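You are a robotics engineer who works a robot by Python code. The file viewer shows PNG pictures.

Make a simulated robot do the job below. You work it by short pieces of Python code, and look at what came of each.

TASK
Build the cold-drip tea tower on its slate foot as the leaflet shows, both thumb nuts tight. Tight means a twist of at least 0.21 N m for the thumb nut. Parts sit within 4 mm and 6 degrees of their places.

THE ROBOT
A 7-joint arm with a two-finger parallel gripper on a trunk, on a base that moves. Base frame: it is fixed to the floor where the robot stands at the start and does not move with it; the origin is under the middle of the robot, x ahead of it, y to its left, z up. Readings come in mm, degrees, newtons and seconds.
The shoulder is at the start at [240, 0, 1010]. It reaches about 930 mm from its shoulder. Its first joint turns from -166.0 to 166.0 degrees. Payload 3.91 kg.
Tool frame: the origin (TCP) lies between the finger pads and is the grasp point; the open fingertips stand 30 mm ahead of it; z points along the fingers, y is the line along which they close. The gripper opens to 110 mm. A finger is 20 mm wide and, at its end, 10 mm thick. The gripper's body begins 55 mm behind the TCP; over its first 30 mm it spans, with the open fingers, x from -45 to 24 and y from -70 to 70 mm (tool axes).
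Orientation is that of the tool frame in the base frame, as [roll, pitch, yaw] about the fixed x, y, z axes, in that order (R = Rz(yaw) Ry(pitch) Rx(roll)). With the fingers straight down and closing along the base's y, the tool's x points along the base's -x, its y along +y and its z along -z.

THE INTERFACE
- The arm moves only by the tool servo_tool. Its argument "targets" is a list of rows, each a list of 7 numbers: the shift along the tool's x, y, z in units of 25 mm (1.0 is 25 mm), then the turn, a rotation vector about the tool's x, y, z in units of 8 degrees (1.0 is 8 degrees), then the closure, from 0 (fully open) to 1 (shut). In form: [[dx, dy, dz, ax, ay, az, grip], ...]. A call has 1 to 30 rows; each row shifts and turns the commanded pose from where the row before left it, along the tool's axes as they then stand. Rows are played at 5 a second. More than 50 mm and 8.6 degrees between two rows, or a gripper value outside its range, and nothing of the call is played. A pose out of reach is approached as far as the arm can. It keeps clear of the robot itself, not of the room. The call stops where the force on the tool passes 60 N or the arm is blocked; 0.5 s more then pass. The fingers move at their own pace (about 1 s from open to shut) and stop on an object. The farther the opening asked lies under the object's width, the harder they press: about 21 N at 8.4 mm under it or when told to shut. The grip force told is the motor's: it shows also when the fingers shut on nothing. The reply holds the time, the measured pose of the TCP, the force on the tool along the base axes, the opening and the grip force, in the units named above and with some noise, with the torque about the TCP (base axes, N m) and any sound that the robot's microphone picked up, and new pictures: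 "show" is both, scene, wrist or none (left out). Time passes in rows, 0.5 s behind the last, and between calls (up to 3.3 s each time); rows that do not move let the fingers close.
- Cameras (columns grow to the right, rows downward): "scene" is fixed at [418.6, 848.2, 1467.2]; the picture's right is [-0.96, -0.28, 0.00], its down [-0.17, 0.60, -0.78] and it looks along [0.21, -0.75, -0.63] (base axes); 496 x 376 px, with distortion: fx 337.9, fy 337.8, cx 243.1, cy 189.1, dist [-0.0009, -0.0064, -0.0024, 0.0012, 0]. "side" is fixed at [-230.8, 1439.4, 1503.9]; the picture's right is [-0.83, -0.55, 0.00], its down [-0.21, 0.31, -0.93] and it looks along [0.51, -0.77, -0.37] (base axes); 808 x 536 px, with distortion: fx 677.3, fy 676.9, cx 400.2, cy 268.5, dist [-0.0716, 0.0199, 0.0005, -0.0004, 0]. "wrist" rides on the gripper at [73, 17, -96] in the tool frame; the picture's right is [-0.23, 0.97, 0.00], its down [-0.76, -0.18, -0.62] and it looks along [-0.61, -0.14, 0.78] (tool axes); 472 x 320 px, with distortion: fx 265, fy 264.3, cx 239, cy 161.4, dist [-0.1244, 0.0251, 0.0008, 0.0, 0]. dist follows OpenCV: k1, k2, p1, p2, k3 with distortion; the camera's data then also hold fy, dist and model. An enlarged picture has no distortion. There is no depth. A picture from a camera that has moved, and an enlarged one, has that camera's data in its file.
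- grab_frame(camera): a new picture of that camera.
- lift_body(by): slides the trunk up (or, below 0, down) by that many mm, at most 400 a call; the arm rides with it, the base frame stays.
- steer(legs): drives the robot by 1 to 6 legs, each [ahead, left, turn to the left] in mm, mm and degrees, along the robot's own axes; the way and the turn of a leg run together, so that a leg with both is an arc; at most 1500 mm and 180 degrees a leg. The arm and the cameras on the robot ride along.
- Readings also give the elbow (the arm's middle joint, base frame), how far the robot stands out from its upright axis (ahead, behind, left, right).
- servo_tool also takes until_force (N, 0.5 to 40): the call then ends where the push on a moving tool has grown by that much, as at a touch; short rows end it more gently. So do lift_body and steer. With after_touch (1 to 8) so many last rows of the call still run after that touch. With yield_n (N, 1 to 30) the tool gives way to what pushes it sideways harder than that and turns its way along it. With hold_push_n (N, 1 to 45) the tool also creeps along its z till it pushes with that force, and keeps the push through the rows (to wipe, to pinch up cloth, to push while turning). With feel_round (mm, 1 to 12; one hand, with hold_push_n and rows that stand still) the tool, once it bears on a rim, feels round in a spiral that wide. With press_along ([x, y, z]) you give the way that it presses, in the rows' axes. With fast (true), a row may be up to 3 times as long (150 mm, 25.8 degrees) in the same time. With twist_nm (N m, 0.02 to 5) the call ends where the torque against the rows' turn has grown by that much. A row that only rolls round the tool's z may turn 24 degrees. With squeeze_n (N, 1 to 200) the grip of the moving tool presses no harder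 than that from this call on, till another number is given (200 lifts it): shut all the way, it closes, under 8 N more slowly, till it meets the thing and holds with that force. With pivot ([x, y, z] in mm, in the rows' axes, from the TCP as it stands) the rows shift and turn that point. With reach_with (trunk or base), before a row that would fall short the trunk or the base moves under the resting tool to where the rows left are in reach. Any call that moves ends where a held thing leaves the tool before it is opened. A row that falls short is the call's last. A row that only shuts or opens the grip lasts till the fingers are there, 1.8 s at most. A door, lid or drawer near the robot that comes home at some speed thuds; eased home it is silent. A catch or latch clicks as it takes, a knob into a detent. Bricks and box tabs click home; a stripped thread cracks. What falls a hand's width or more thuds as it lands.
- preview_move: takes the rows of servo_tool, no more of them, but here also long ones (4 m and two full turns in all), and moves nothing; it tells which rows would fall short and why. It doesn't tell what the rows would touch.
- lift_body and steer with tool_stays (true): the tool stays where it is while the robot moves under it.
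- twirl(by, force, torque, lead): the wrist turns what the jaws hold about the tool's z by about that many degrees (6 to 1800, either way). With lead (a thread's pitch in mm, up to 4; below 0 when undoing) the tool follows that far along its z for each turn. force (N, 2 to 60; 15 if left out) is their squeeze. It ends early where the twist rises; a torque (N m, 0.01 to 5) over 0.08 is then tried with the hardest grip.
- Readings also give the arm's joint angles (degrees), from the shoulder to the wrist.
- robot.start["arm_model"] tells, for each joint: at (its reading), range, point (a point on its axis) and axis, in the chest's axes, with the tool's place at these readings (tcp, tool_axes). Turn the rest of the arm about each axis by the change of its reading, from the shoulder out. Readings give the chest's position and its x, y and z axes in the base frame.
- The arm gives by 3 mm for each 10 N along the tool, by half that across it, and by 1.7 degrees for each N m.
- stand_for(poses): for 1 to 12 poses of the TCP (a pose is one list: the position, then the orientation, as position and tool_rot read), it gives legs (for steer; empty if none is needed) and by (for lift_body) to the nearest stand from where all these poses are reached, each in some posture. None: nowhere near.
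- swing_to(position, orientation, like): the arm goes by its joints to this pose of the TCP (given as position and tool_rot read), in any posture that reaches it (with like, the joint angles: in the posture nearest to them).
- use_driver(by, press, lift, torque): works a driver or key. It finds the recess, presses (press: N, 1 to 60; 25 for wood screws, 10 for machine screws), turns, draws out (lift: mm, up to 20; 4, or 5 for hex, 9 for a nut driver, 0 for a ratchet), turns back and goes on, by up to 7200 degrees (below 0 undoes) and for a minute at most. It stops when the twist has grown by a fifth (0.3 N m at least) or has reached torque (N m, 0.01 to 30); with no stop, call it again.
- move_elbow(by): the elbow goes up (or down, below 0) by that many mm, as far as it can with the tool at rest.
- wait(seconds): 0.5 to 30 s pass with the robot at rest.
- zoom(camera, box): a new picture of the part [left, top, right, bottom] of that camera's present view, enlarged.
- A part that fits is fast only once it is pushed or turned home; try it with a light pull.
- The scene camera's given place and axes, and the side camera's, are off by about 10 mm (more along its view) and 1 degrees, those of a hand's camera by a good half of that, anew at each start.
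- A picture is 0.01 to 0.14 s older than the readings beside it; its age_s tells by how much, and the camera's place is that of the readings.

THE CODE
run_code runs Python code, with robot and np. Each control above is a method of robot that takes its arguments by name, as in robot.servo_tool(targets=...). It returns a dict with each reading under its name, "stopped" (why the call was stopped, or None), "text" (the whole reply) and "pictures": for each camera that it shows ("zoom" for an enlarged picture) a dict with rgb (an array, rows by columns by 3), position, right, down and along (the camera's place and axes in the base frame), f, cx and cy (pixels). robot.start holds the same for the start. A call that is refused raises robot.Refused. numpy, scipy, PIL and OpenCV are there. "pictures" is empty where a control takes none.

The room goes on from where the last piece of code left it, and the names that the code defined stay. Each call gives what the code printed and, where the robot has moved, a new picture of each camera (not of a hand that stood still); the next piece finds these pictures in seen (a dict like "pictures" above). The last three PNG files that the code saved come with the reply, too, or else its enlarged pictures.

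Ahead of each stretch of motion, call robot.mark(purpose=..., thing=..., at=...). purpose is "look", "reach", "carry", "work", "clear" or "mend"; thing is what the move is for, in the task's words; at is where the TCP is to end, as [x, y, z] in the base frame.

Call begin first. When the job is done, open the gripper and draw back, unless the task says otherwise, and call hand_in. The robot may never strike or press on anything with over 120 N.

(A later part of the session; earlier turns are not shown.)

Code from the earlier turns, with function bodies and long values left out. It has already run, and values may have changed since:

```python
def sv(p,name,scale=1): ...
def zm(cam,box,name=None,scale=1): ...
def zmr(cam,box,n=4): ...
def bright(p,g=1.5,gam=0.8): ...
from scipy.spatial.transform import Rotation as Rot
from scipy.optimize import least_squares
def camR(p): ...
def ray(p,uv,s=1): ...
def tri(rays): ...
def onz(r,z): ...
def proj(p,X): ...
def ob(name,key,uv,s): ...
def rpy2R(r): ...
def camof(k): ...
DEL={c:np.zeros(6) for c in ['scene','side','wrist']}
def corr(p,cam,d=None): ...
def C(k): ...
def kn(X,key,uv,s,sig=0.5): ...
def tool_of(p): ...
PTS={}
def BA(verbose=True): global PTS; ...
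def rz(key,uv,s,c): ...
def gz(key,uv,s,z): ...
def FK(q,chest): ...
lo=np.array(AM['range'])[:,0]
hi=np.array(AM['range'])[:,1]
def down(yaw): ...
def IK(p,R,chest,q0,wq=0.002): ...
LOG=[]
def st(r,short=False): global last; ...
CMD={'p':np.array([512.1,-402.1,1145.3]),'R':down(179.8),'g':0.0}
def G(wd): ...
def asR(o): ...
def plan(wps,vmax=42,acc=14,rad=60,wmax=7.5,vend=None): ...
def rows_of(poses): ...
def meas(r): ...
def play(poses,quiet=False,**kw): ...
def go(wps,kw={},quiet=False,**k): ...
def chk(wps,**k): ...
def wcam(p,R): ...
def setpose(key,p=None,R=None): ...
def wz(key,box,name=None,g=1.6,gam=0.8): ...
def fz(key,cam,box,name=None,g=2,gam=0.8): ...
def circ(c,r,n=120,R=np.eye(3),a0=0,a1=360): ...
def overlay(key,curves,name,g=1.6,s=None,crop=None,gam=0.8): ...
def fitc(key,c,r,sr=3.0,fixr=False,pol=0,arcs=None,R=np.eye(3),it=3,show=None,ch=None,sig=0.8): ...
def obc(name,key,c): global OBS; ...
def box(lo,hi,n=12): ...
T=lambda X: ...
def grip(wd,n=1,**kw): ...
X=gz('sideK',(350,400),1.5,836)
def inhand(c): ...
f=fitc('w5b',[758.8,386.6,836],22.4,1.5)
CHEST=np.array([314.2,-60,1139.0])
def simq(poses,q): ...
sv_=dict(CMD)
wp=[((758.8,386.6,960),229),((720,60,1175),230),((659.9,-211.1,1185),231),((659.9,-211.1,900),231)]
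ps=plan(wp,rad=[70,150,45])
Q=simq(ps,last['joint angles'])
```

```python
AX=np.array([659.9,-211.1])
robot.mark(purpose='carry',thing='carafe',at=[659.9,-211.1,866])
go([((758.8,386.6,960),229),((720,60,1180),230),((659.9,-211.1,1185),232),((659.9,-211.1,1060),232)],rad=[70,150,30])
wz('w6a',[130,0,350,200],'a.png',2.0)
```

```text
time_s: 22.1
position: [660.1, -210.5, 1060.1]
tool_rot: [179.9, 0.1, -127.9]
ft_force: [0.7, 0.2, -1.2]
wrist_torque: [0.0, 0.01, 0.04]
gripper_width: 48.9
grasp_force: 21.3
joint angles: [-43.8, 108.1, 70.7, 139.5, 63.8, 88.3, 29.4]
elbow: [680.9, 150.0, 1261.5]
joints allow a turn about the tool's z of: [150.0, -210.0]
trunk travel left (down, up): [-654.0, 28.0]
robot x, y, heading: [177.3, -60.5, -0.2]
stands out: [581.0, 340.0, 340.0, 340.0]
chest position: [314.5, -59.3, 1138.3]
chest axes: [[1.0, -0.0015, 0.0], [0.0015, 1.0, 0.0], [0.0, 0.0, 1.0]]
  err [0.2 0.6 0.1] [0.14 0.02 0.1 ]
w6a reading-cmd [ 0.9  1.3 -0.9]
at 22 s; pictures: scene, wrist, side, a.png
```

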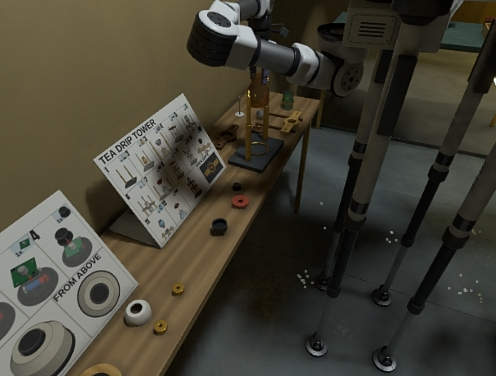

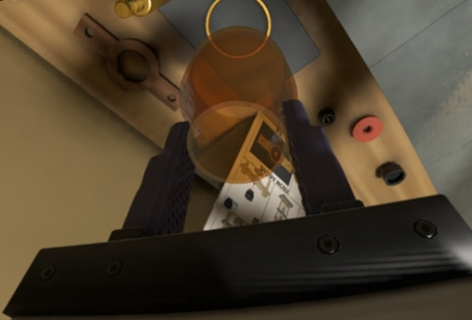

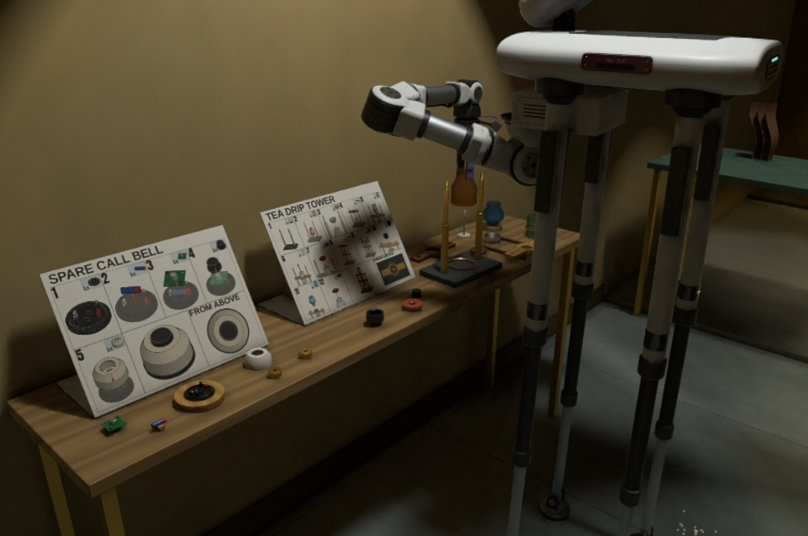

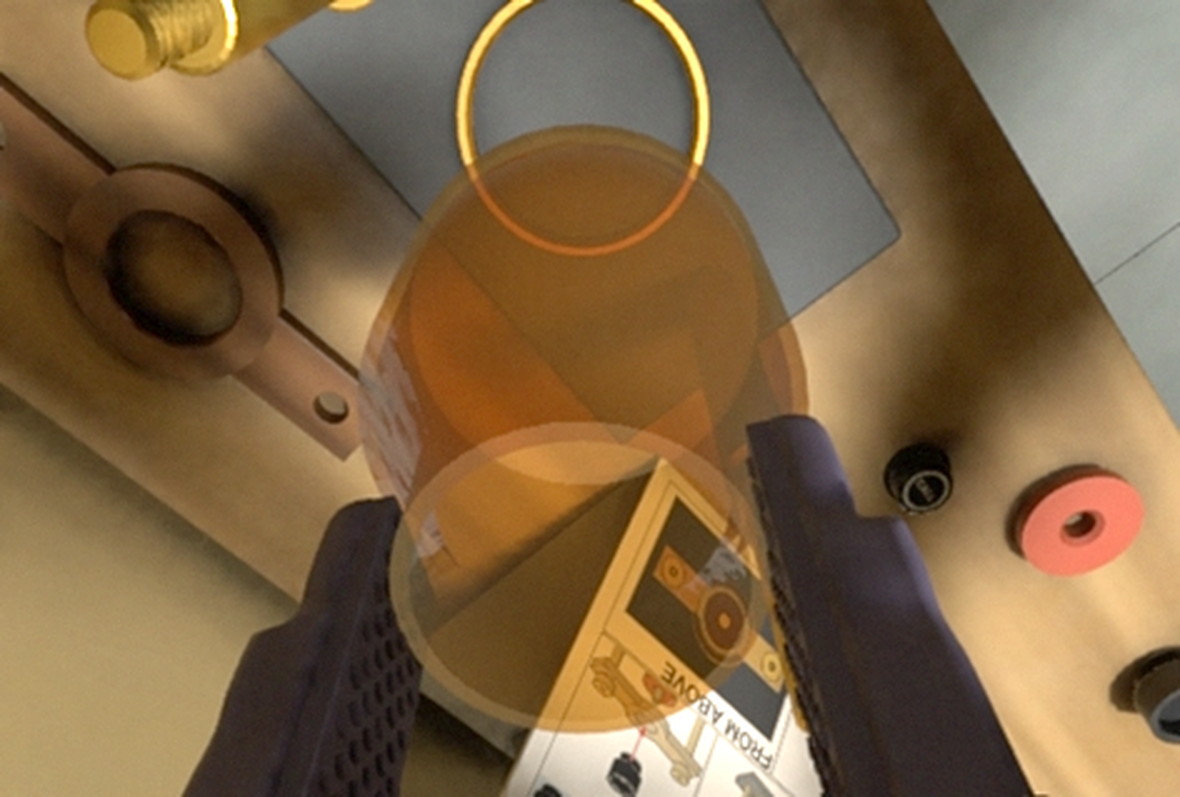

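```python
fn=fitc('w6a',T(np.array([-0.7,-0.4,11.5])),22.4,1.5);print(fn,inhand(fn[0]))
fr=fitc('w6a',PTS['ring'],41.2,1.5,pol=1);print(fr,fitc('w6a',PTS['ring'],44,1.5,pol=-1))
obc('ring','w6a',fr[0]); ob('topR','w6a',(119,41),2.5); ob('lyA','w6a',(331,407),2.5); obc('red','w6a',fitc('w6a',PTS['red'],27.3,2)[0])
BA(False); print(PTS['ring'],PTS['topL'],PTS['topR'],DEL['wrist'])
go([((659.9,-211.1,895),232)],vmax=30,acc=10)
wz('w7a',[150,0,330,200],'a.png',2.0)
fz('sideM','side',[425,140,505,200],'b.png',2.5)
fz('sideN','side',[430,225,495,280],'c.png',2.5)
```

```text
(array([ 660.61, -210.68, 1048.5 ]), np.float64(22.52), 0.05, 98) [-0.77 -0.3  11.5 ]
(array([ 659.13, -212.12,  767.74]), np.float64(41.12), 0.03, 101) (array([ 659.03, -212.15,  767.74]), np.float64(43.96), 0.04, 97)
[ 660.06 -211.51  767.66] [ 674.64 -134.76 1029.37] [ 645.65 -287.74 1029.37] [ 0.16 -1.55  0.91  0.19 -0.32  0.37]
time_s: 24.3
position: [659.1, -211.8, 895.0]
tool_rot: [179.9, 0.1, -127.7]
ft_force: [-0.1, 0.1, -1.2]
wrist_torque: [0.01, -0.03, 0.03]
gripper_width: 48.9
grasp_force: 21.1
joint angles: [-38.5, 99.4, 101.2, 143.7, 93.4, 75.9, 23.0]
elbow: [714.8, 135.4, 1191.8]
joints allow a turn about the tool's z of: [150.0, -190.0]
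trunk travel left (down, up): [-654.0, 28.0]
robot x, y, heading: [177.3, -60.5, -0.2]
stands out: [601.0, 340.0, 340.0, 340.0]
chest position: [314.6, -59.3, 1138.2]
chest axes: [[1.0, -0.0015, 0.0], [0.0015, 1.0, 0.0], [0.0, 0.0, 1.0]]
  err [-0.8 -0.7  0. ] [0.14 0.02 0.3 ]
w7a reading-cmd [-0.4  2.4 -0.8]
at 24 s; pictures: scene, wrist, side, a.png, b.png, c.png
```

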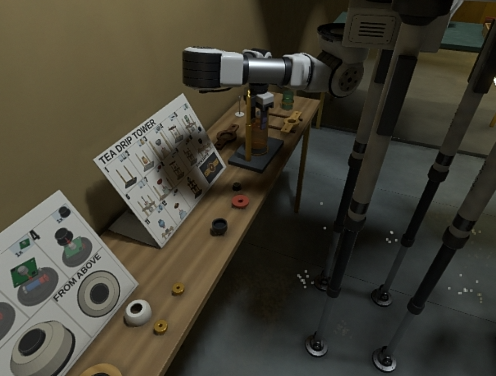

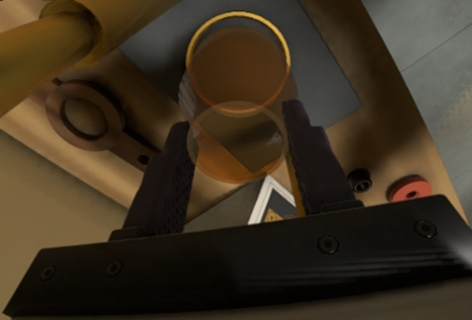

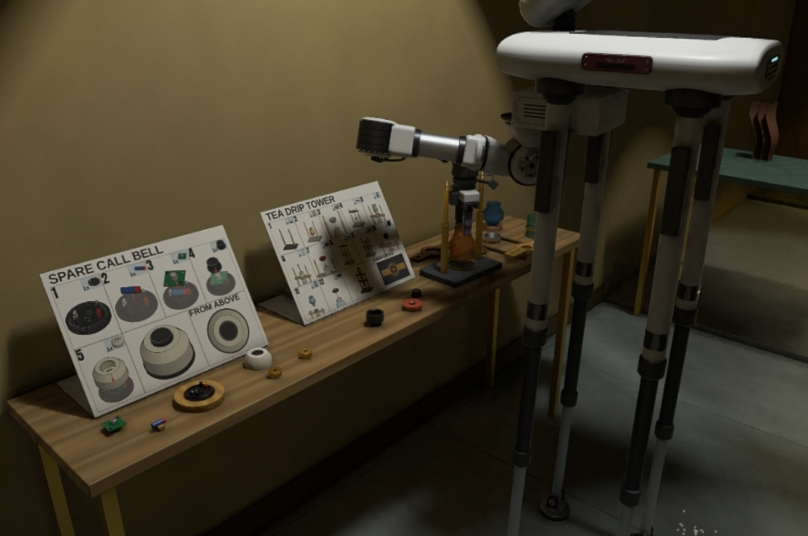

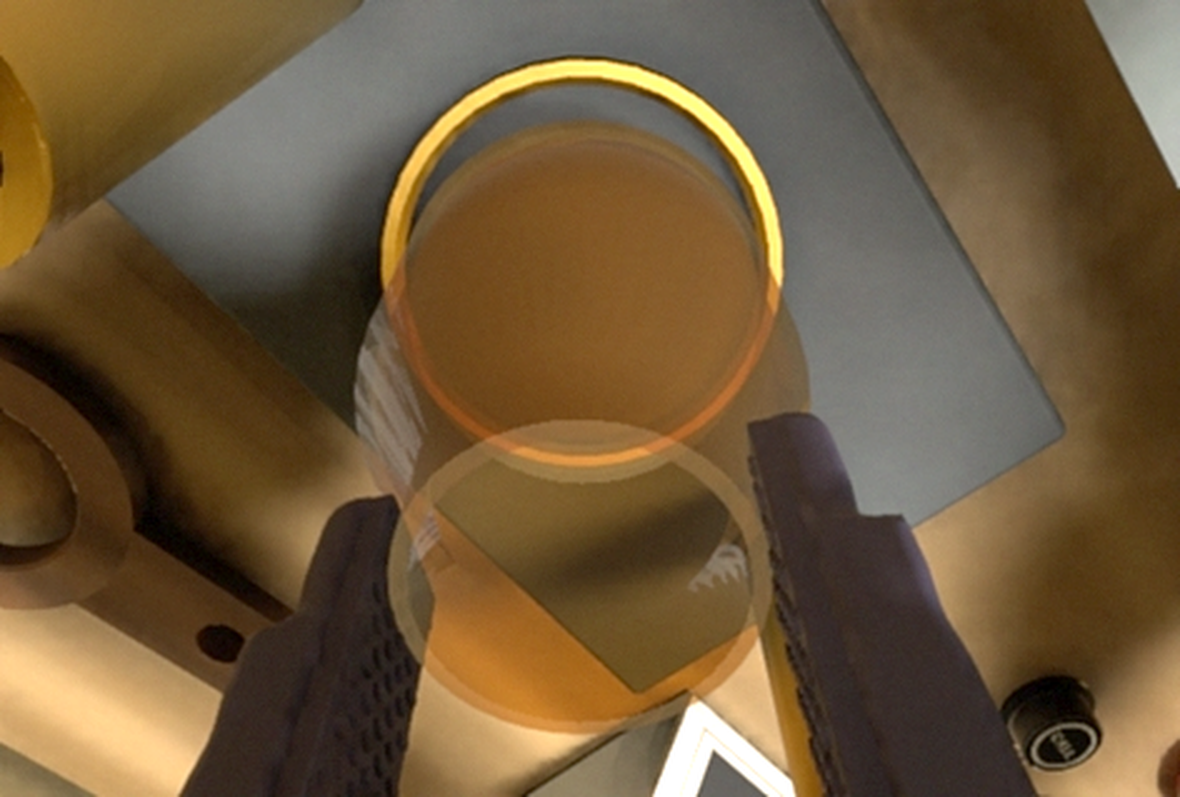

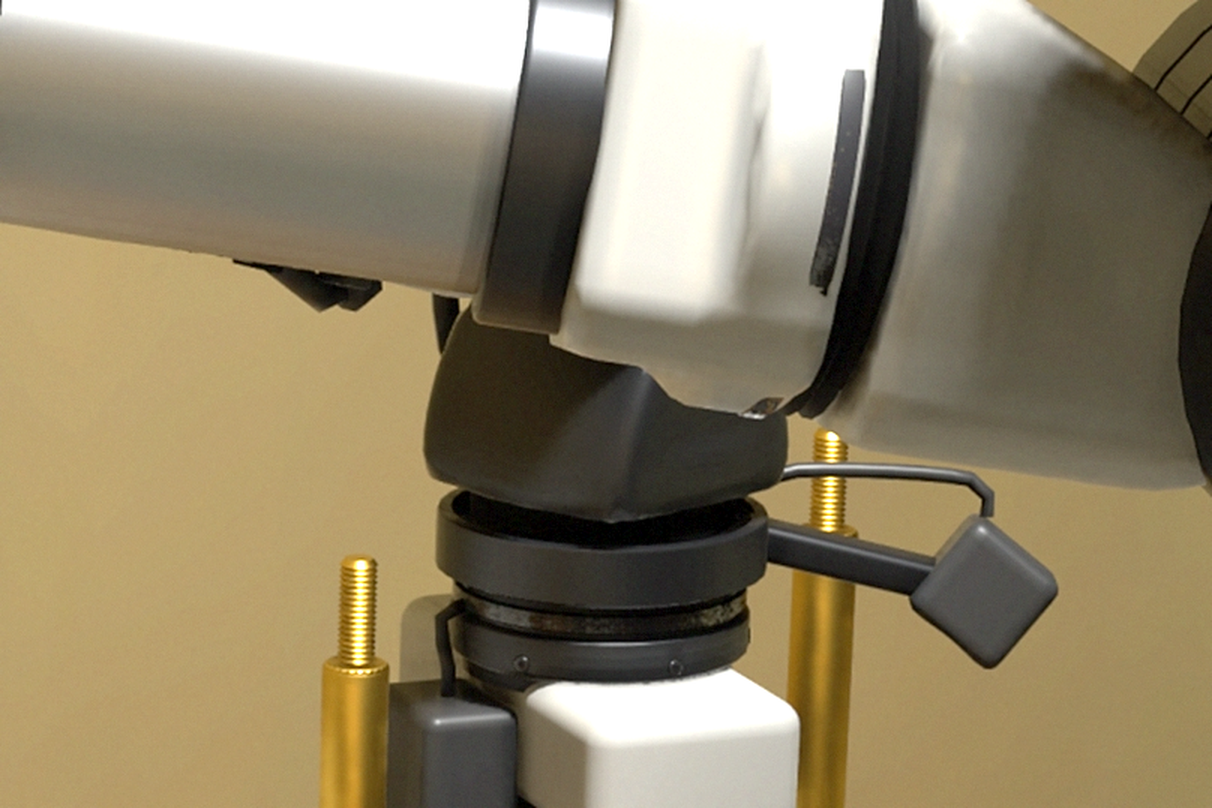

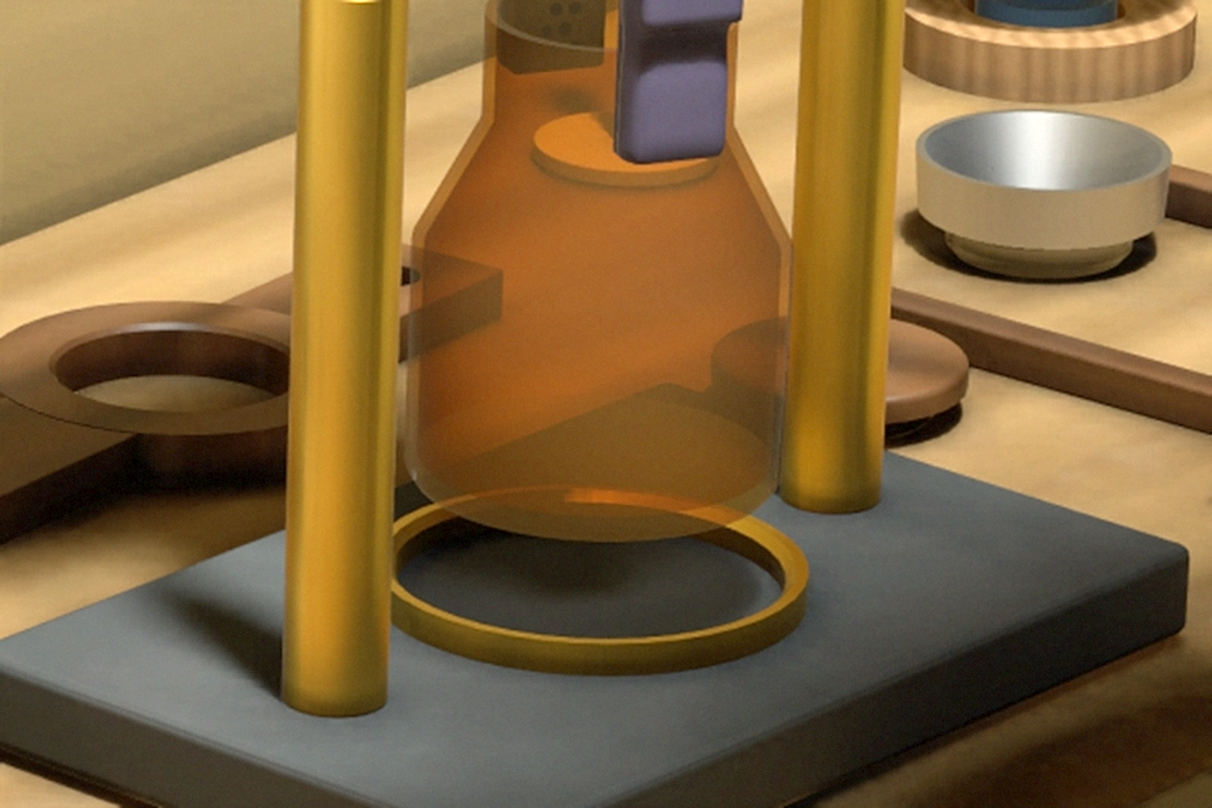

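```python
fr=fitc('w7a',PTS['ring'],41.2,1.5,pol=1);print(fr,fitc('w7a',PTS['ring'],44,1.5,pol=-1))
fb=fitc('w7a',T(np.array([-0.7,-0.3,107.5])),37,2,arcs=[(170,270)],show='a.png');print(fb)
fs=fitc('sideN',PTS['ring'],44,1.5,arcs=[(20,60),(170,230)],fixr=True);print(fs)
print([rz('sideN',uv,1.5,PTS['ring']) for uv in [(404,460),(781,480),(411,240),(791,250),(809,572),(807,595),(484,60),(738,100)]])
```

```text
(array([ 660.3 , -211.14,  767.66]), np.float64(41.23), 0.04, 111) (array([ 660.22, -211.2 ,  767.66]), np.float64(43.89), 0.06, 114)
(array([ 660.67, -210.31,  787.5 ]), np.float64(38.16), 0.04, 31)
(array([ 659.07, -209.43,  767.66]), 44, 0.09, 27)
[(-38.0, 787.5), (37.6, 786.4), (-38.1, 834.5), (37.4, 835.3), (44.1, 766.9), (43.9, 761.9), (-24.8, 872.7), (25.5, 866.2)]
at 24 s; pictures: a.png
```

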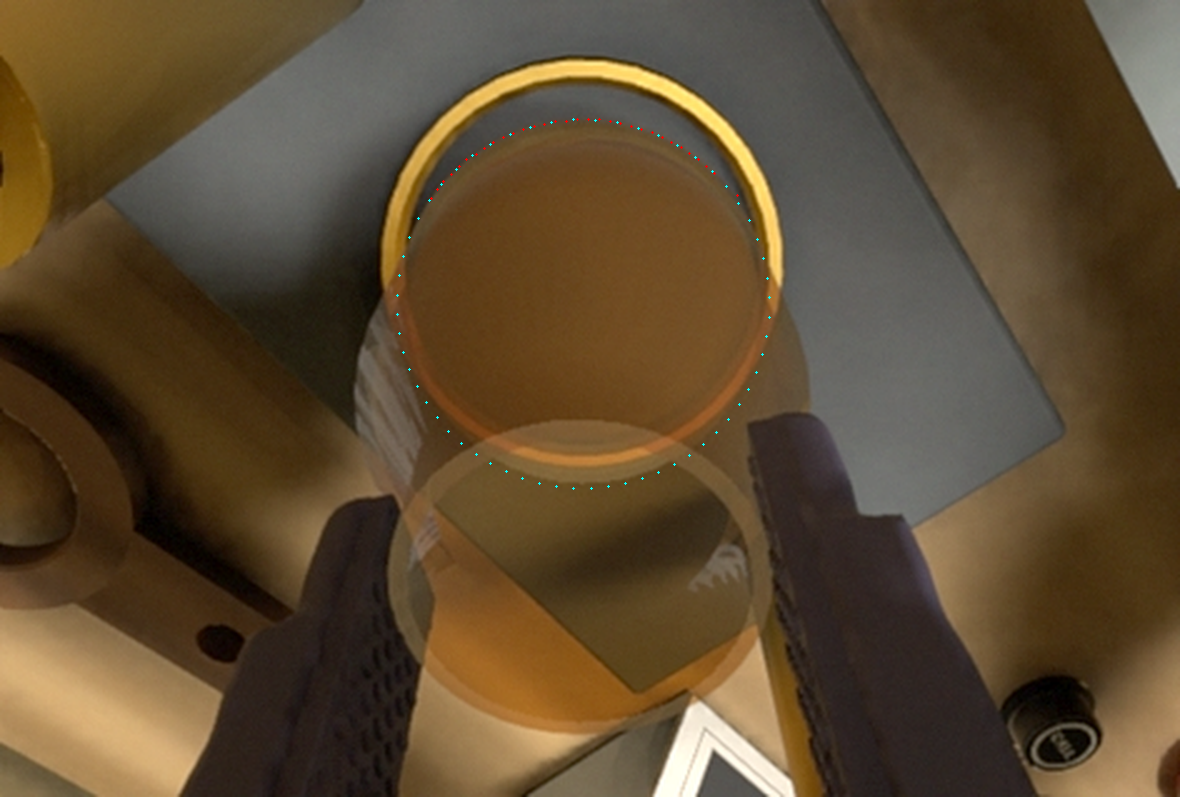

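```python
obc('ring','w7a',fr[0])
def lower(z,xy=None,f=3,step=4,slow=1.5,zs=None,**kw):
    """straight down to z, finer rows under zs, ends at a touch"""
    p=CMD['p'].copy(); xy=p[:2] if xy is None else np.array(xy,float); zs=z+6 if zs is None else zs
    zz=[];c=p[2]
    while c>z+1e-6:
        c=max(z,c-(step if c-step>=zs else slow)); zz.append(c)
    poses=[(np.r_[p[:2]+(xy-p[:2])*min(1,(i+1)/2),c],CMD['R'],CMD['g']) for i,c in enumerate(zz)]
    assert len(poses)<=30,len(poses)
    r=robot.servo_tool(targets=rows_of(poses),until_force=f,**kw); st(r)
    m,R=meas(r)
    CMD['p']=np.r_[xy,m[2] if (r['stopped'] or abs(m[2]-z)>1.2) else z]
    print('  err',(m-CMD['p']).round(1),'stopped',r['stopped']); return r
r=lower(864,xy=[659.7,-211.5],zs=872)
fz('sideN2','side',[430,225,495,280],'c.png',2.5)
```

```text
time_s: 26.9
position: [659.8, -210.9, 870.5]
tool_rot: [179.9, 0.2, -127.7]
ft_force: [-0.4, 0.2, 0.0]
wrist_torque: [-0.04, 0.0, 0.0]
gripper_width: 48.9
grasp_force: 20.8
joint angles: [-37.4, 97.6, 105.9, 143.0, 98.2, 74.5, 22.0]
elbow: [719.9, 128.6, 1176.4]
joints allow a turn about the tool's z of: [150.0, -200.0]
trunk travel left (down, up): [-654.0, 29.0]
robot x, y, heading: [177.3, -60.5, -0.2]
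stands out: [608.0, 340.0, 340.0, 340.0]
chest position: [314.5, -59.3, 1138.3]
chest axes: [[1.0, -0.0015, 0.0], [0.0015, 1.0, 0.0], [0.0, 0.0, 1.0]]
stopped in row 11: the force on the tool changed by as much as was asked; the commanded pose now lies on the row's line, as far along as the tool got
  err [0.1 0.6 0. ] stopped stopped in row 11: the force on the tool changed by as much as was asked; the commanded pose now lies on the row's line, as far along as the tool got
at 27 s; pictures: scene, wrist, side, c.png
```

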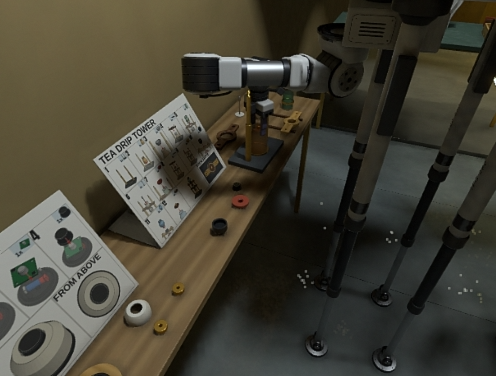

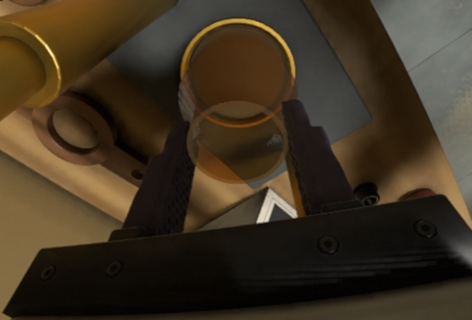

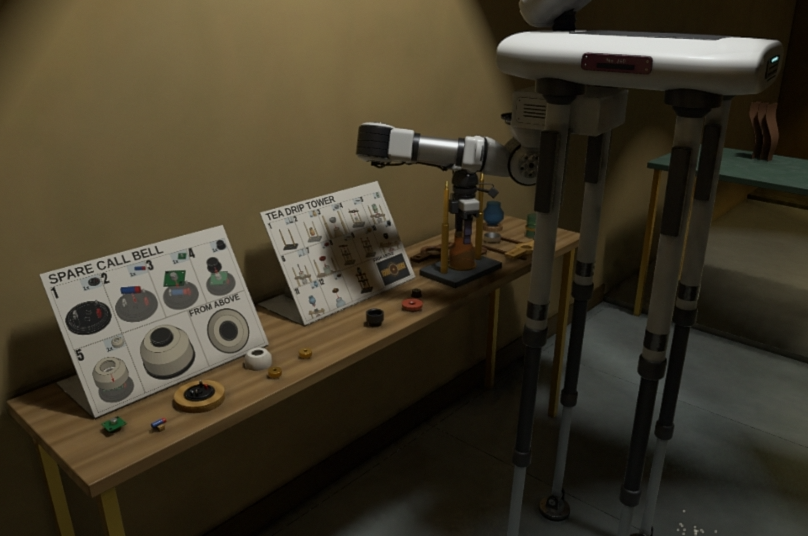

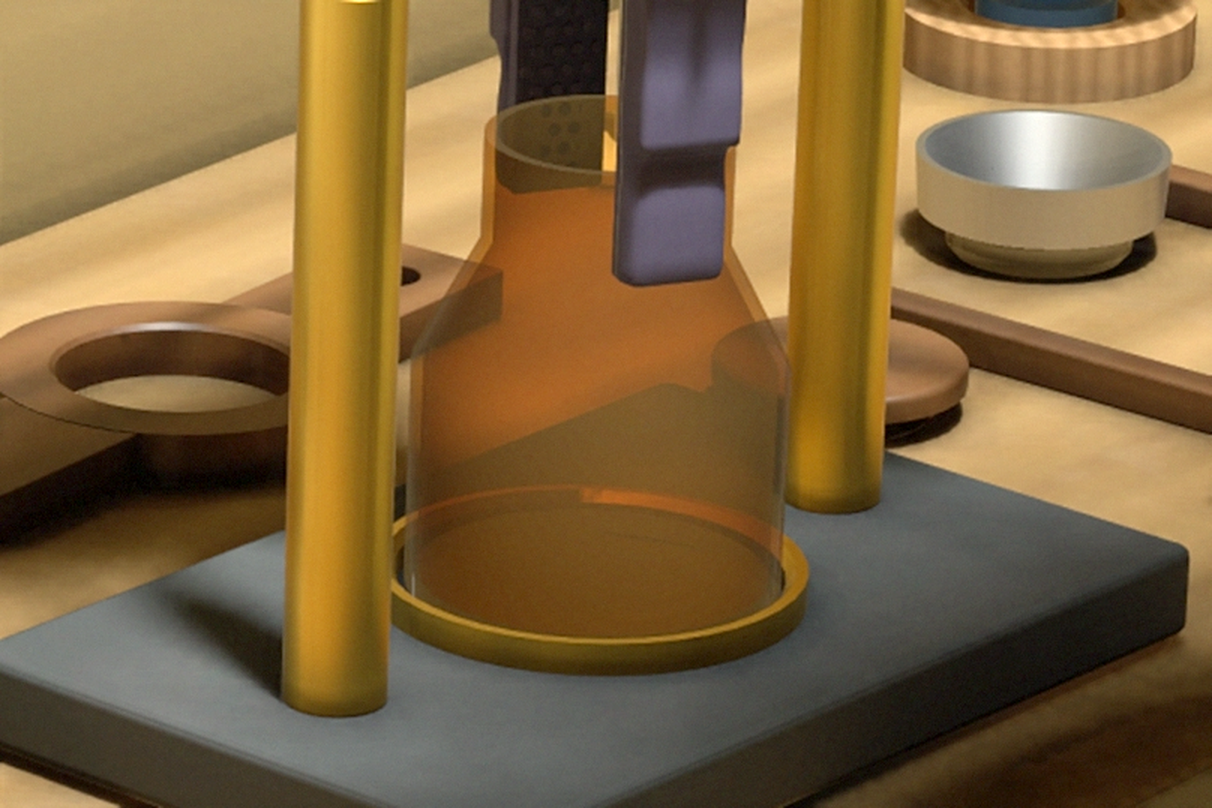

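```python
def swivel(q):
    Pn=FK(q,CHEST)[0];S,E,W=Pn[1],Pn[3],Pn[5];a=(W-S)/np.linalg.norm(W-S)
    l=np.cross([0,0,1],a);l/=np.linalg.norm(l);u=np.cross(a,l)
    return round(np.degrees(np.arctan2((E-S)@u,(E-S)@l)),1)
print([swivel(l['joint angles']) for l in LOG])
def segd(a,b,c,d):
    t=np.linspace(0,1,40)[:,None];A=a+t*(b-a);B=c+t*(d-c)
    return np.linalg.norm(A[:,None]-B[None],axis=2).min()
OBST=[(np.array([674.6,-134.7,760]),np.array([674.6,-134.7,1030]),7),(np.array([645.6,-287.7,760]),np.array([645.6,-287.7,1030]),7)]
def clear(q):
    Pn=FK(q,CHEST)[0];S,E,W=Pn[1],Pn[3],Pn[5]
    return round(min(min(segd(S,E,a,b)-55-r,segd(E,W,a,b)-45-r,segd(E,E,a,b)-70-r) for a,b,r in OBST))
def at_swivel(p,R,sw,q0):
    def f(q):
        Pn,Rt,_=FK(q,CHEST);S,E,W=Pn[1],Pn[3],Pn[5];a=(W-S)/np.linalg.norm(W-S)
        l=np.cross([0,0,1],a);l/=np.linalg.norm(l);u=np.cross(a,l)
        return np.r_[Pn[-1]-p,200*Rot.from_matrix(Rt@R.T).as_rotvec(),np.degrees(np.arctan2((E-S)@u,(E-S)@l))-sw]
    return least_squares(f,q0).x
q0=np.array(last['joint angles'])
for nm,p in [('fun',(705,-507,777)),('ly',(811,-302,771)),('green',(613,-637,822)),('filt',(813,-507,843)),('ty',(567,-472,778)),('globe',(767,-632,845)),('lid',(694,-388,780))]:
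    print(nm,[(sw,clear(at_swivel(np.array(p),down(232),sw,q0))) for sw in (0,10,20,30,45,60)])
```

```text
[np.float64(4.9), np.float64(4.9), np.float64(4.2), np.float64(0.6), np.float64(1.1), np.float64(1.1), np.float64(1.9), np.float64(1.8), np.float64(11.5), np.float64(12.5), np.float64(12.5)]
fun [(0, -14), (10, 17), (20, 47), (30, 60), (45, 75), (60, 90)]
ly [(0, 54), (10, 59), (20, 67), (30, 75), (45, 90), (60, 102)]
green [(0, -8), (10, 18), (20, 45), (30, 72), (45, 110), (60, 142)]
filt [(0, 12), (10, 38), (20, 63), (30, 86), (45, 117), (60, 135)]
ty [(0, -24), (10, -11), (20, 10), (30, 32), (45, 63), (60, 91)]
globe [(0, 6), (10, 24), (20, 41), (30, 57), (45, 80), (60, 100)]
lid [(0, 16), (10, 19), (20, 20), (30, 21), (45, 24), (60, 29)]
at 27 s; pictures: none, as the robot has not moved
```

```python
robot.mark(purpose='clear',thing='carafe',at=[659.7,-211.5,1090])
grip(68)
robot.mark(purpose='reach',thing='funnel',at=[705.5,-506.8,777])
go([((659.7,-211.5,1095),232,72),((698,-450,1095),232,78),((705.5,-506.8,1010),232,78)],rad=[45,70])
print(swivel(last['joint angles']),clear(last['joint angles']))
st(robot.move_elbow(by=150)); print(swivel(last['joint angles']),clear(last['joint angles']))
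```

```text
[659.8, -210.9, 870.5] [179.9, 0.1, -127.7] F [1.0, 0.4, 0.0] T [0.0, 0.0, -0.03] w 68.3 0.0 stopped: None
  err [0.1 0.6 0. ] [0.14 0.02 0.3 ]
time_s: 31.2
position: [704.2, -507.0, 1008.2]
tool_rot: [179.9, 0.0, -127.9]
ft_force: [0.3, -0.1, 0.3]
wrist_torque: [-0.02, 0.0, 0.0]
gripper_width: 78.0
grasp_force: 0.2
joint angles: [8.8, 104.6, 92.5, 94.9, 75.5, 86.3, 24.9]
elbow: [754.6, -148.5, 1226.8]
joints allow a turn about the tool's z of: [140.0, -200.0]
trunk travel left (down, up): [-654.0, 29.0]
robot x, y, heading: [177.3, -60.5, -0.2]
stands out: [645.0, 340.0, 340.0, 517.0]
chest position: [314.5, -59.4, 1138.4]
chest axes: [[1.0, -0.0015, 0.0], [0.0015, 1.0, 0.0001], [0.0, -0.0001, 1.0]]
  err [-1.3 -0.2 -1.8] [0.06 0.08 0.1 ]
12.5 111
time_s: 32.4
position: [705.6, -506.0, 1008.1]
tool_rot: [-180.0, 0.0, -127.8]
ft_force: [0.4, -0.2, -0.2]
wrist_torque: [0.0, 0.01, -0.01]
gripper_width: 78.0
grasp_force: 0.1
joint angles: [13.4, 123.9, 112.9, 95.0, 55.3, 68.2, 33.2]
elbow: [702.1, -162.0, 1331.0]
out of reach, approached as far as the arm can: row 1
trunk travel left (down, up): [-654.0, 29.0]
robot x, y, heading: [171.3, -59.3, 0.1]
stands out: [611.0, 340.0, 340.0, 517.0]
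chest position: [314.7, -59.3, 1138.5]
chest axes: [[1.0, -0.0014, -0.0002], [0.0014, 1.0, 0.0], [0.0002, 0.0, 1.0]]
39.5 173
at 32 s; pictures: scene, wrist, side
```

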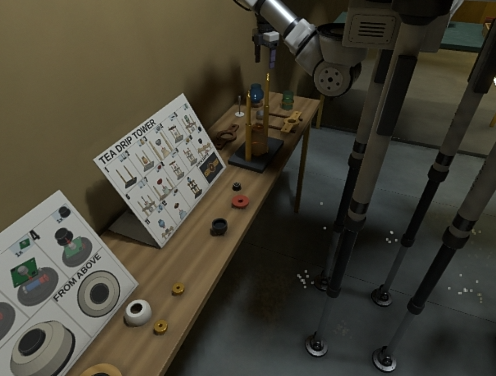

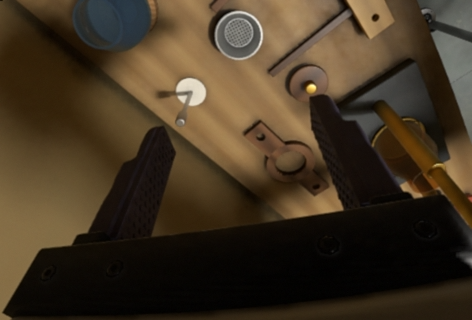

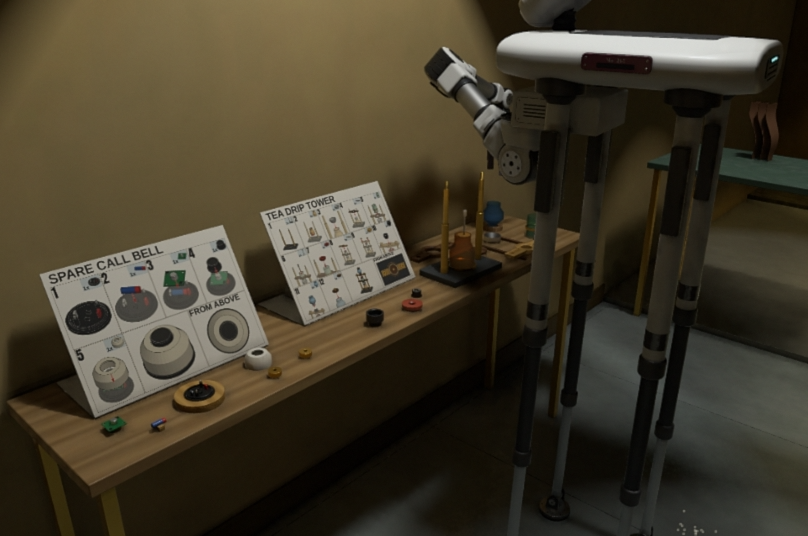

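```python
CMD['p'][2]-=1.3
wz('w8a',[155,0,345,200],'a.png',2.0)
P=PTS
f=fitc('w8a',P['fun'],29,2);print(f); obc('fun','w8a',f[0])
BA(False); c=PTS['fun'];print(c)
go([((c[0],c[1],815),232,78)],vmax=36,acc=12)
print(swivel(last['joint angles']),clear(last['joint angles']))
wz('w9a',[160,20,320,170],'b.png',2.0)
f=fitc('w9a',c,29,2,show='c.png');print(f,fitc('w9a',c,27.5,1))
```

```text
w8a reading-cmd [0.6 1.8 0.2]
(array([ 706.99, -506.56,  760.71]), np.float64(28.14), 0.19, 83)
[ 706.59 -506.5   760.74]
time_s: 34.6
position: [707.7, -506.4, 815.5]
tool_rot: [179.9, 0.0, -127.9]
ft_force: [-0.2, 1.2, -0.6]
wrist_torque: [-0.01, -0.01, 0.0]
gripper_width: 78.0
grasp_force: 0.1
joint angles: [14.7, 98.5, 115.9, 93.2, 82.0, 63.8, 23.7]
elbow: [752.9, -181.3, 1175.2]
joints allow a turn about the tool's z of: [140.0, -210.0]
trunk travel left (down, up): [-654.0, 29.0]
robot x, y, heading: [171.2, -59.3, 0.1]
stands out: [644.0, 340.0, 340.0, 517.0]
chest position: [313.2, -61.1, 1136.4]
chest axes: [[1.0, -0.0015, -0.0001], [0.0015, 1.0, 0.0], [0.0001, 0.0, 1.0]]
  err [1.1 0.1 0.5] [0.06 0.08 0.1 ]
24.4 71
w9a reading-cmd [-0.7  1.6  1.8]
(array([ 707.26, -506.22,  760.74]), np.float64(28.25), 0.24, 79) (array([ 707.12, -506.1 ,  760.74]), np.float64(28.22), 0.22, 79)
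at 35 s; pictures: scene, wrist, side, a.png, b.png, c.png
```

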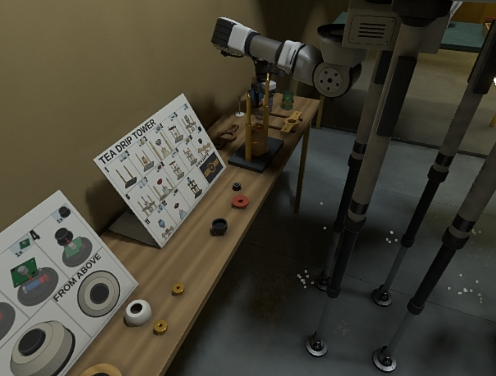

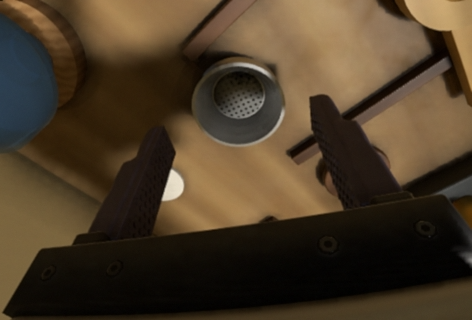

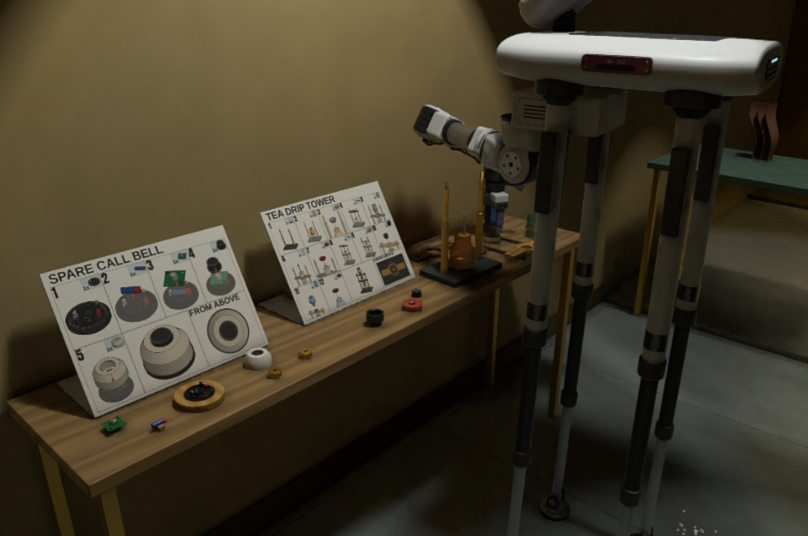

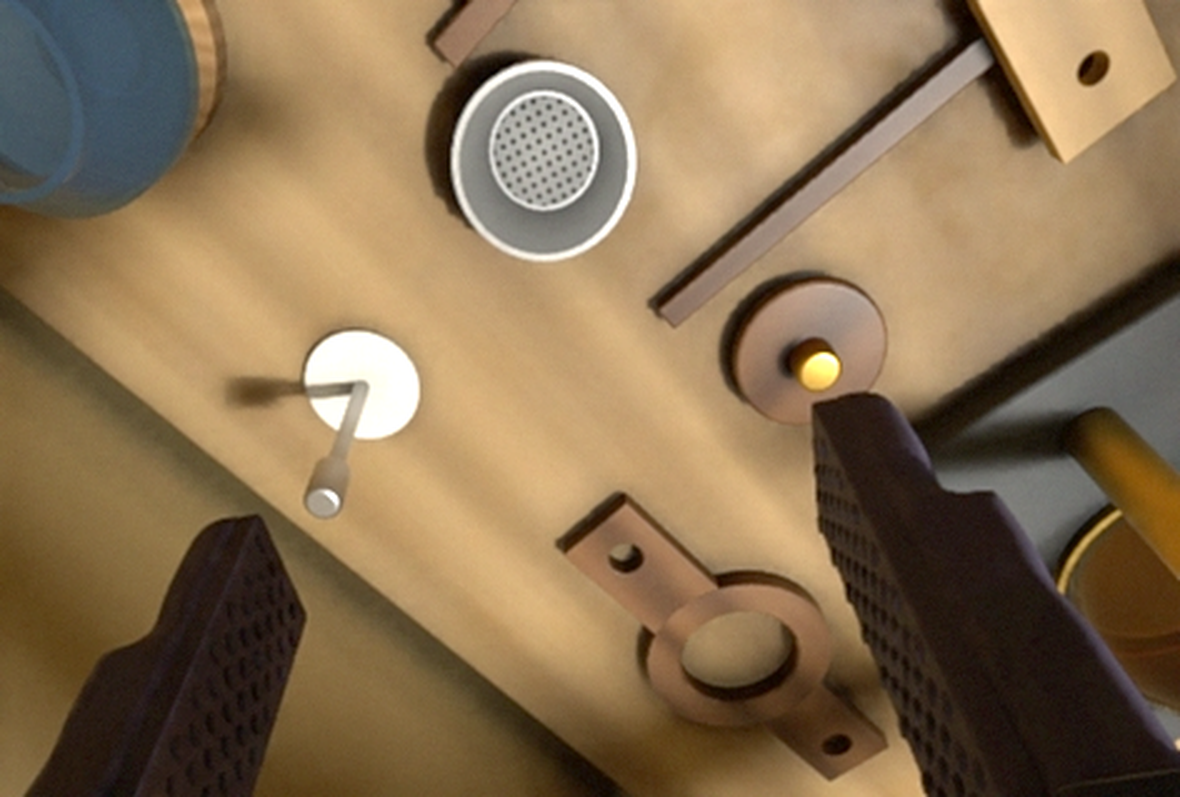

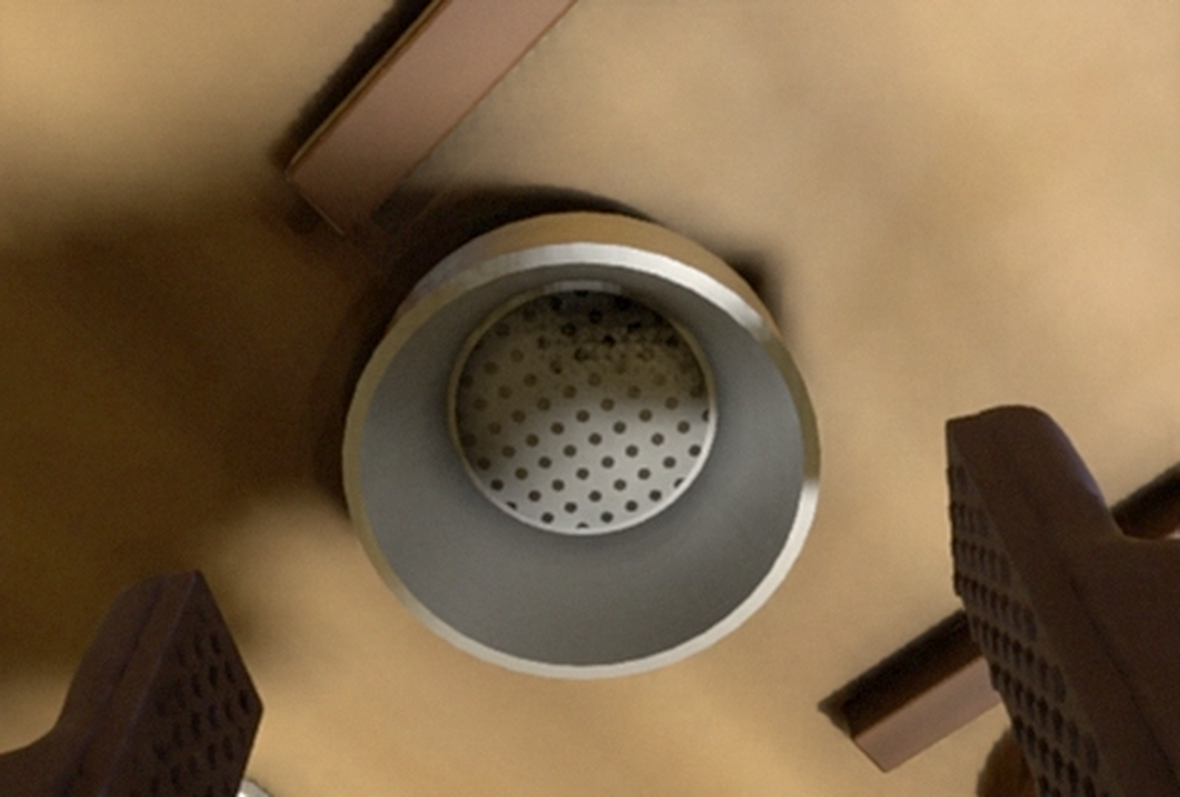

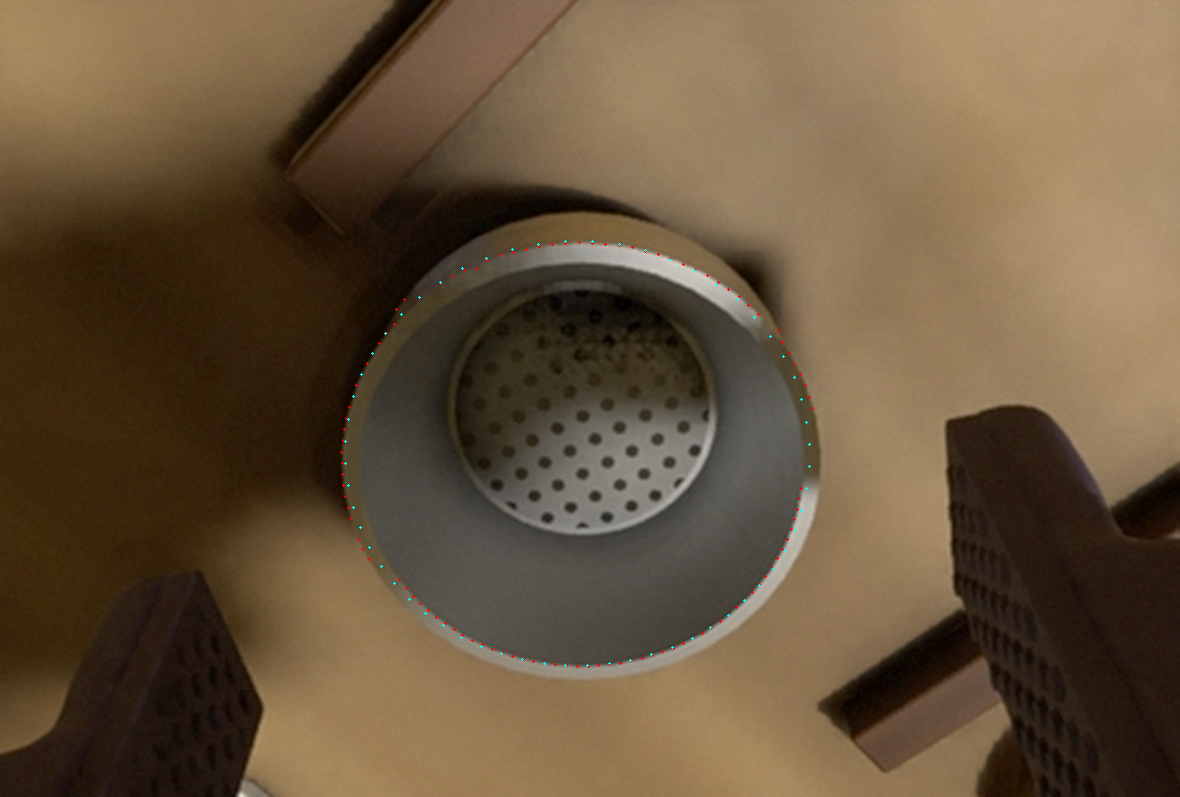

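```python
f8=fitc('w8a',[706.6,-506.5,760.7],27,2.5,pol=1);f9=fitc('w9a',[706.6,-506.5,760.7],27,2.5,pol=1,arcs=[(0,100),(150,330)]);print(f8,f9)
obc('fun','w8a',f8[0]);obc('fun','w9a',f9[0])
ob('filt','w8a',(323,502),2.5);ob('knob','w8a',(819,372),2.5);ob('lyB','w8a',(625,557),2.5);ob('lyA','w8a',(837,743),2.5);ob('tyA','w8a',(1094,68),2.5)
BA(False); c=PTS['fun'];print(c,DEL['wrist'])
print([rz('sideN2',uv,1.5,c) for uv in [(916,148),(1172,152),(917,210),(1168,215),(947,240),(1133,243)]])
c=fitc('w9a',c,27,1.5,pol=1,arcs=[(0,100),(150,330)])[0];print(c)
go([((c[0],c[1],777.5),232,76)],vmax=20,acc=10,quiet=True)
wz('w10a',[150,50,330,210],'a.png',2.0)
f=fitc('w10a',c,27,2,pol=1);print(f,inhand(f[0]))
```

```text
(array([ 707.07, -505.  ,  760.7 ]), np.float64(26.9), 0.02, 120) (array([ 707.92, -505.12,  760.7 ]), np.float64(27.15), 0.02, 80)
[ 706.92 -505.59  762.06] [-0.   -1.78  0.83  0.29 -0.42  0.45]
[(-28.3, 761.3), (29.3, 763.5), (-27.4, 746.4), (29.3, 748.3), (-20.2, 739.5), (21.8, 741.1)]
[ 707.35 -505.52  762.06]
[706.3, -505.2, 778.3] [179.8, 0.0, -127.9] F [0.1, -0.4, -0.8] T [0.03, -0.01, -0.03] w 75.8 0.0 stopped: None
  err [-1.1  0.3  0.8] [0.12 0.16 0.1 ]
w10a reading-cmd [-1.6  2.8 -0. ]
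(array([ 707.6 , -506.09,  762.06]), np.float64(27.03), 0.04, 108) [ 0.3  -0.55 15.44]
at 36 s; pictures: scene, wrist, side, a.png
```

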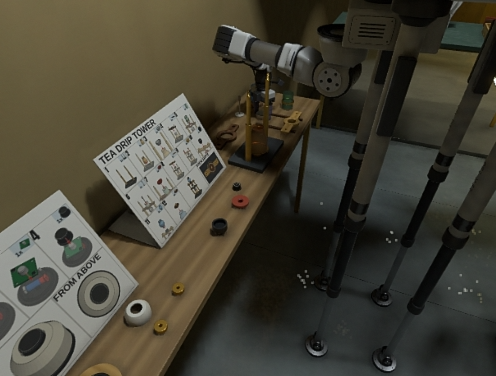

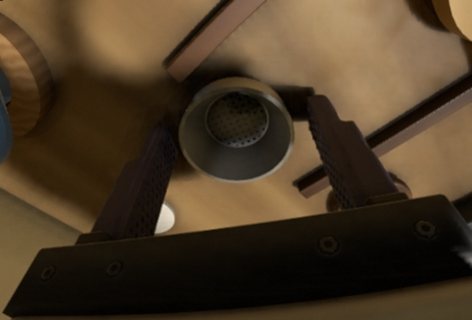

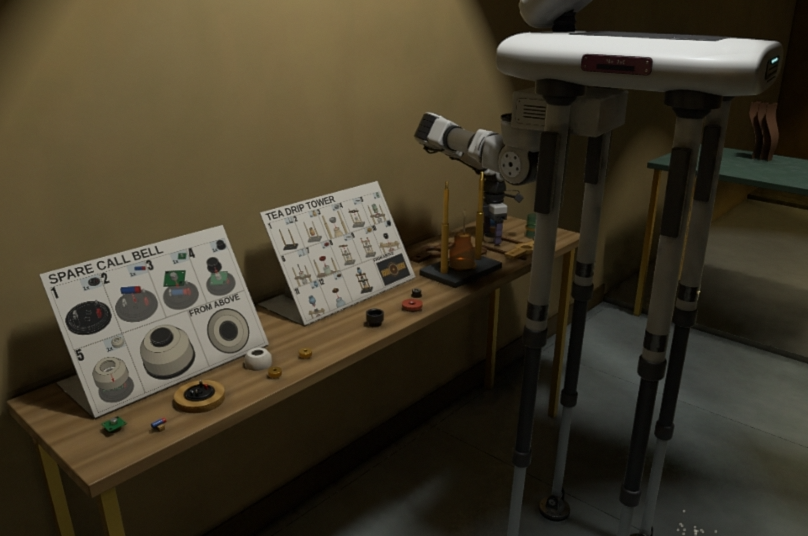

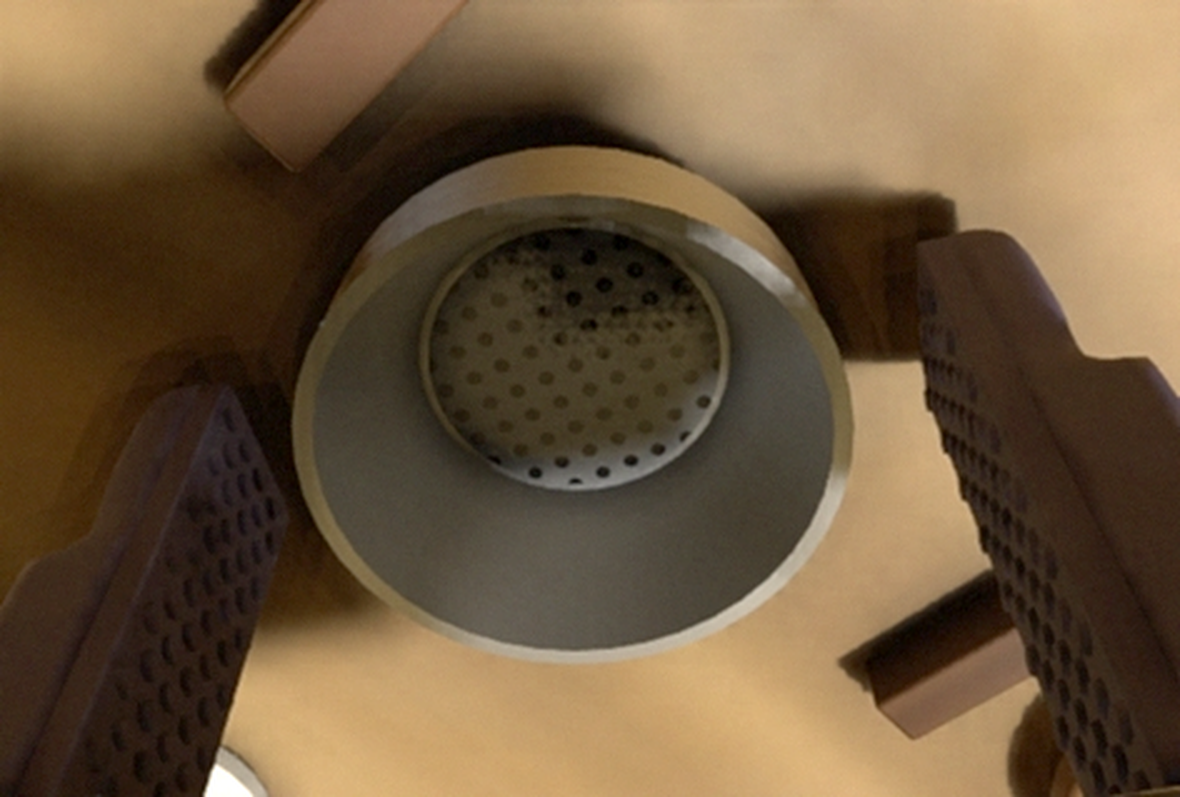

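```python
r=grip(44)
assert 54<r['gripper_width']<60
robot.mark(purpose='carry',thing='funnel',at=[659.9,-211.3,889])
go([((707.3,-505.5,900),232),((700,-450,1105),232),((659.9,-211.3,1105),232),((659.9,-211.3,915),232)],rad=[60,70,40])
print(swivel(last['joint angles']),clear(last['joint angles']))
wz('w11a',[150,20,330,200],'a.png',2.0)
fz('sideO','side',[440,210,490,255],'b.png',2.5)
f=fitc('w11a',T(np.array([0,0,15.4])),27,2,pol=1);print(f,inhand(f[0]))
```

```text
[707.4, -504.7, 778.1] [179.9, 0.0, -127.9] F [-0.6, 0.1, -0.5] T [-0.01, -0.03, -0.01] w 55.1 20.7 stopped: None
  err [0.  0.8 0.6] [0.06 0.08 0.1 ]
time_s: 41.5
position: [658.9, -211.6, 916.3]
tool_rot: [179.8, 0.0, -127.9]
ft_force: [-0.3, 0.5, -0.3]
wrist_torque: [0.03, 0.03, 0.0]
gripper_width: 55.1
grasp_force: 21.0
joint angles: [-40.2, 93.4, 94.8, 144.1, 91.6, 84.4, 23.9]
elbow: [714.0, 144.0, 1155.6]
joints allow a turn about the tool's z of: [140.0, -190.0]
trunk travel left (down, up): [-654.0, 29.0]
robot x, y, heading: [171.2, -59.3, 0.1]
stands out: [599.0, 340.0, 340.0, 340.0]
chest position: [314.9, -60.1, 1137.7]
chest axes: [[1.0, -0.0015, 0.0], [0.0015, 1.0, 0.0], [0.0, 0.0, 1.0]]
  err [-1.  -0.3  1.3] [0.12 0.16 0.1 ]
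4.7 47
w11a reading-cmd [-0.9  1.8  0.3]
(array([ 660.31, -211.19,  899.6 ]), np.float64(26.97), 0.02, 106) [-0.34 -0.26 15.4 ]
at 41 s; pictures: scene, wrist, side, a.png, b.png
```

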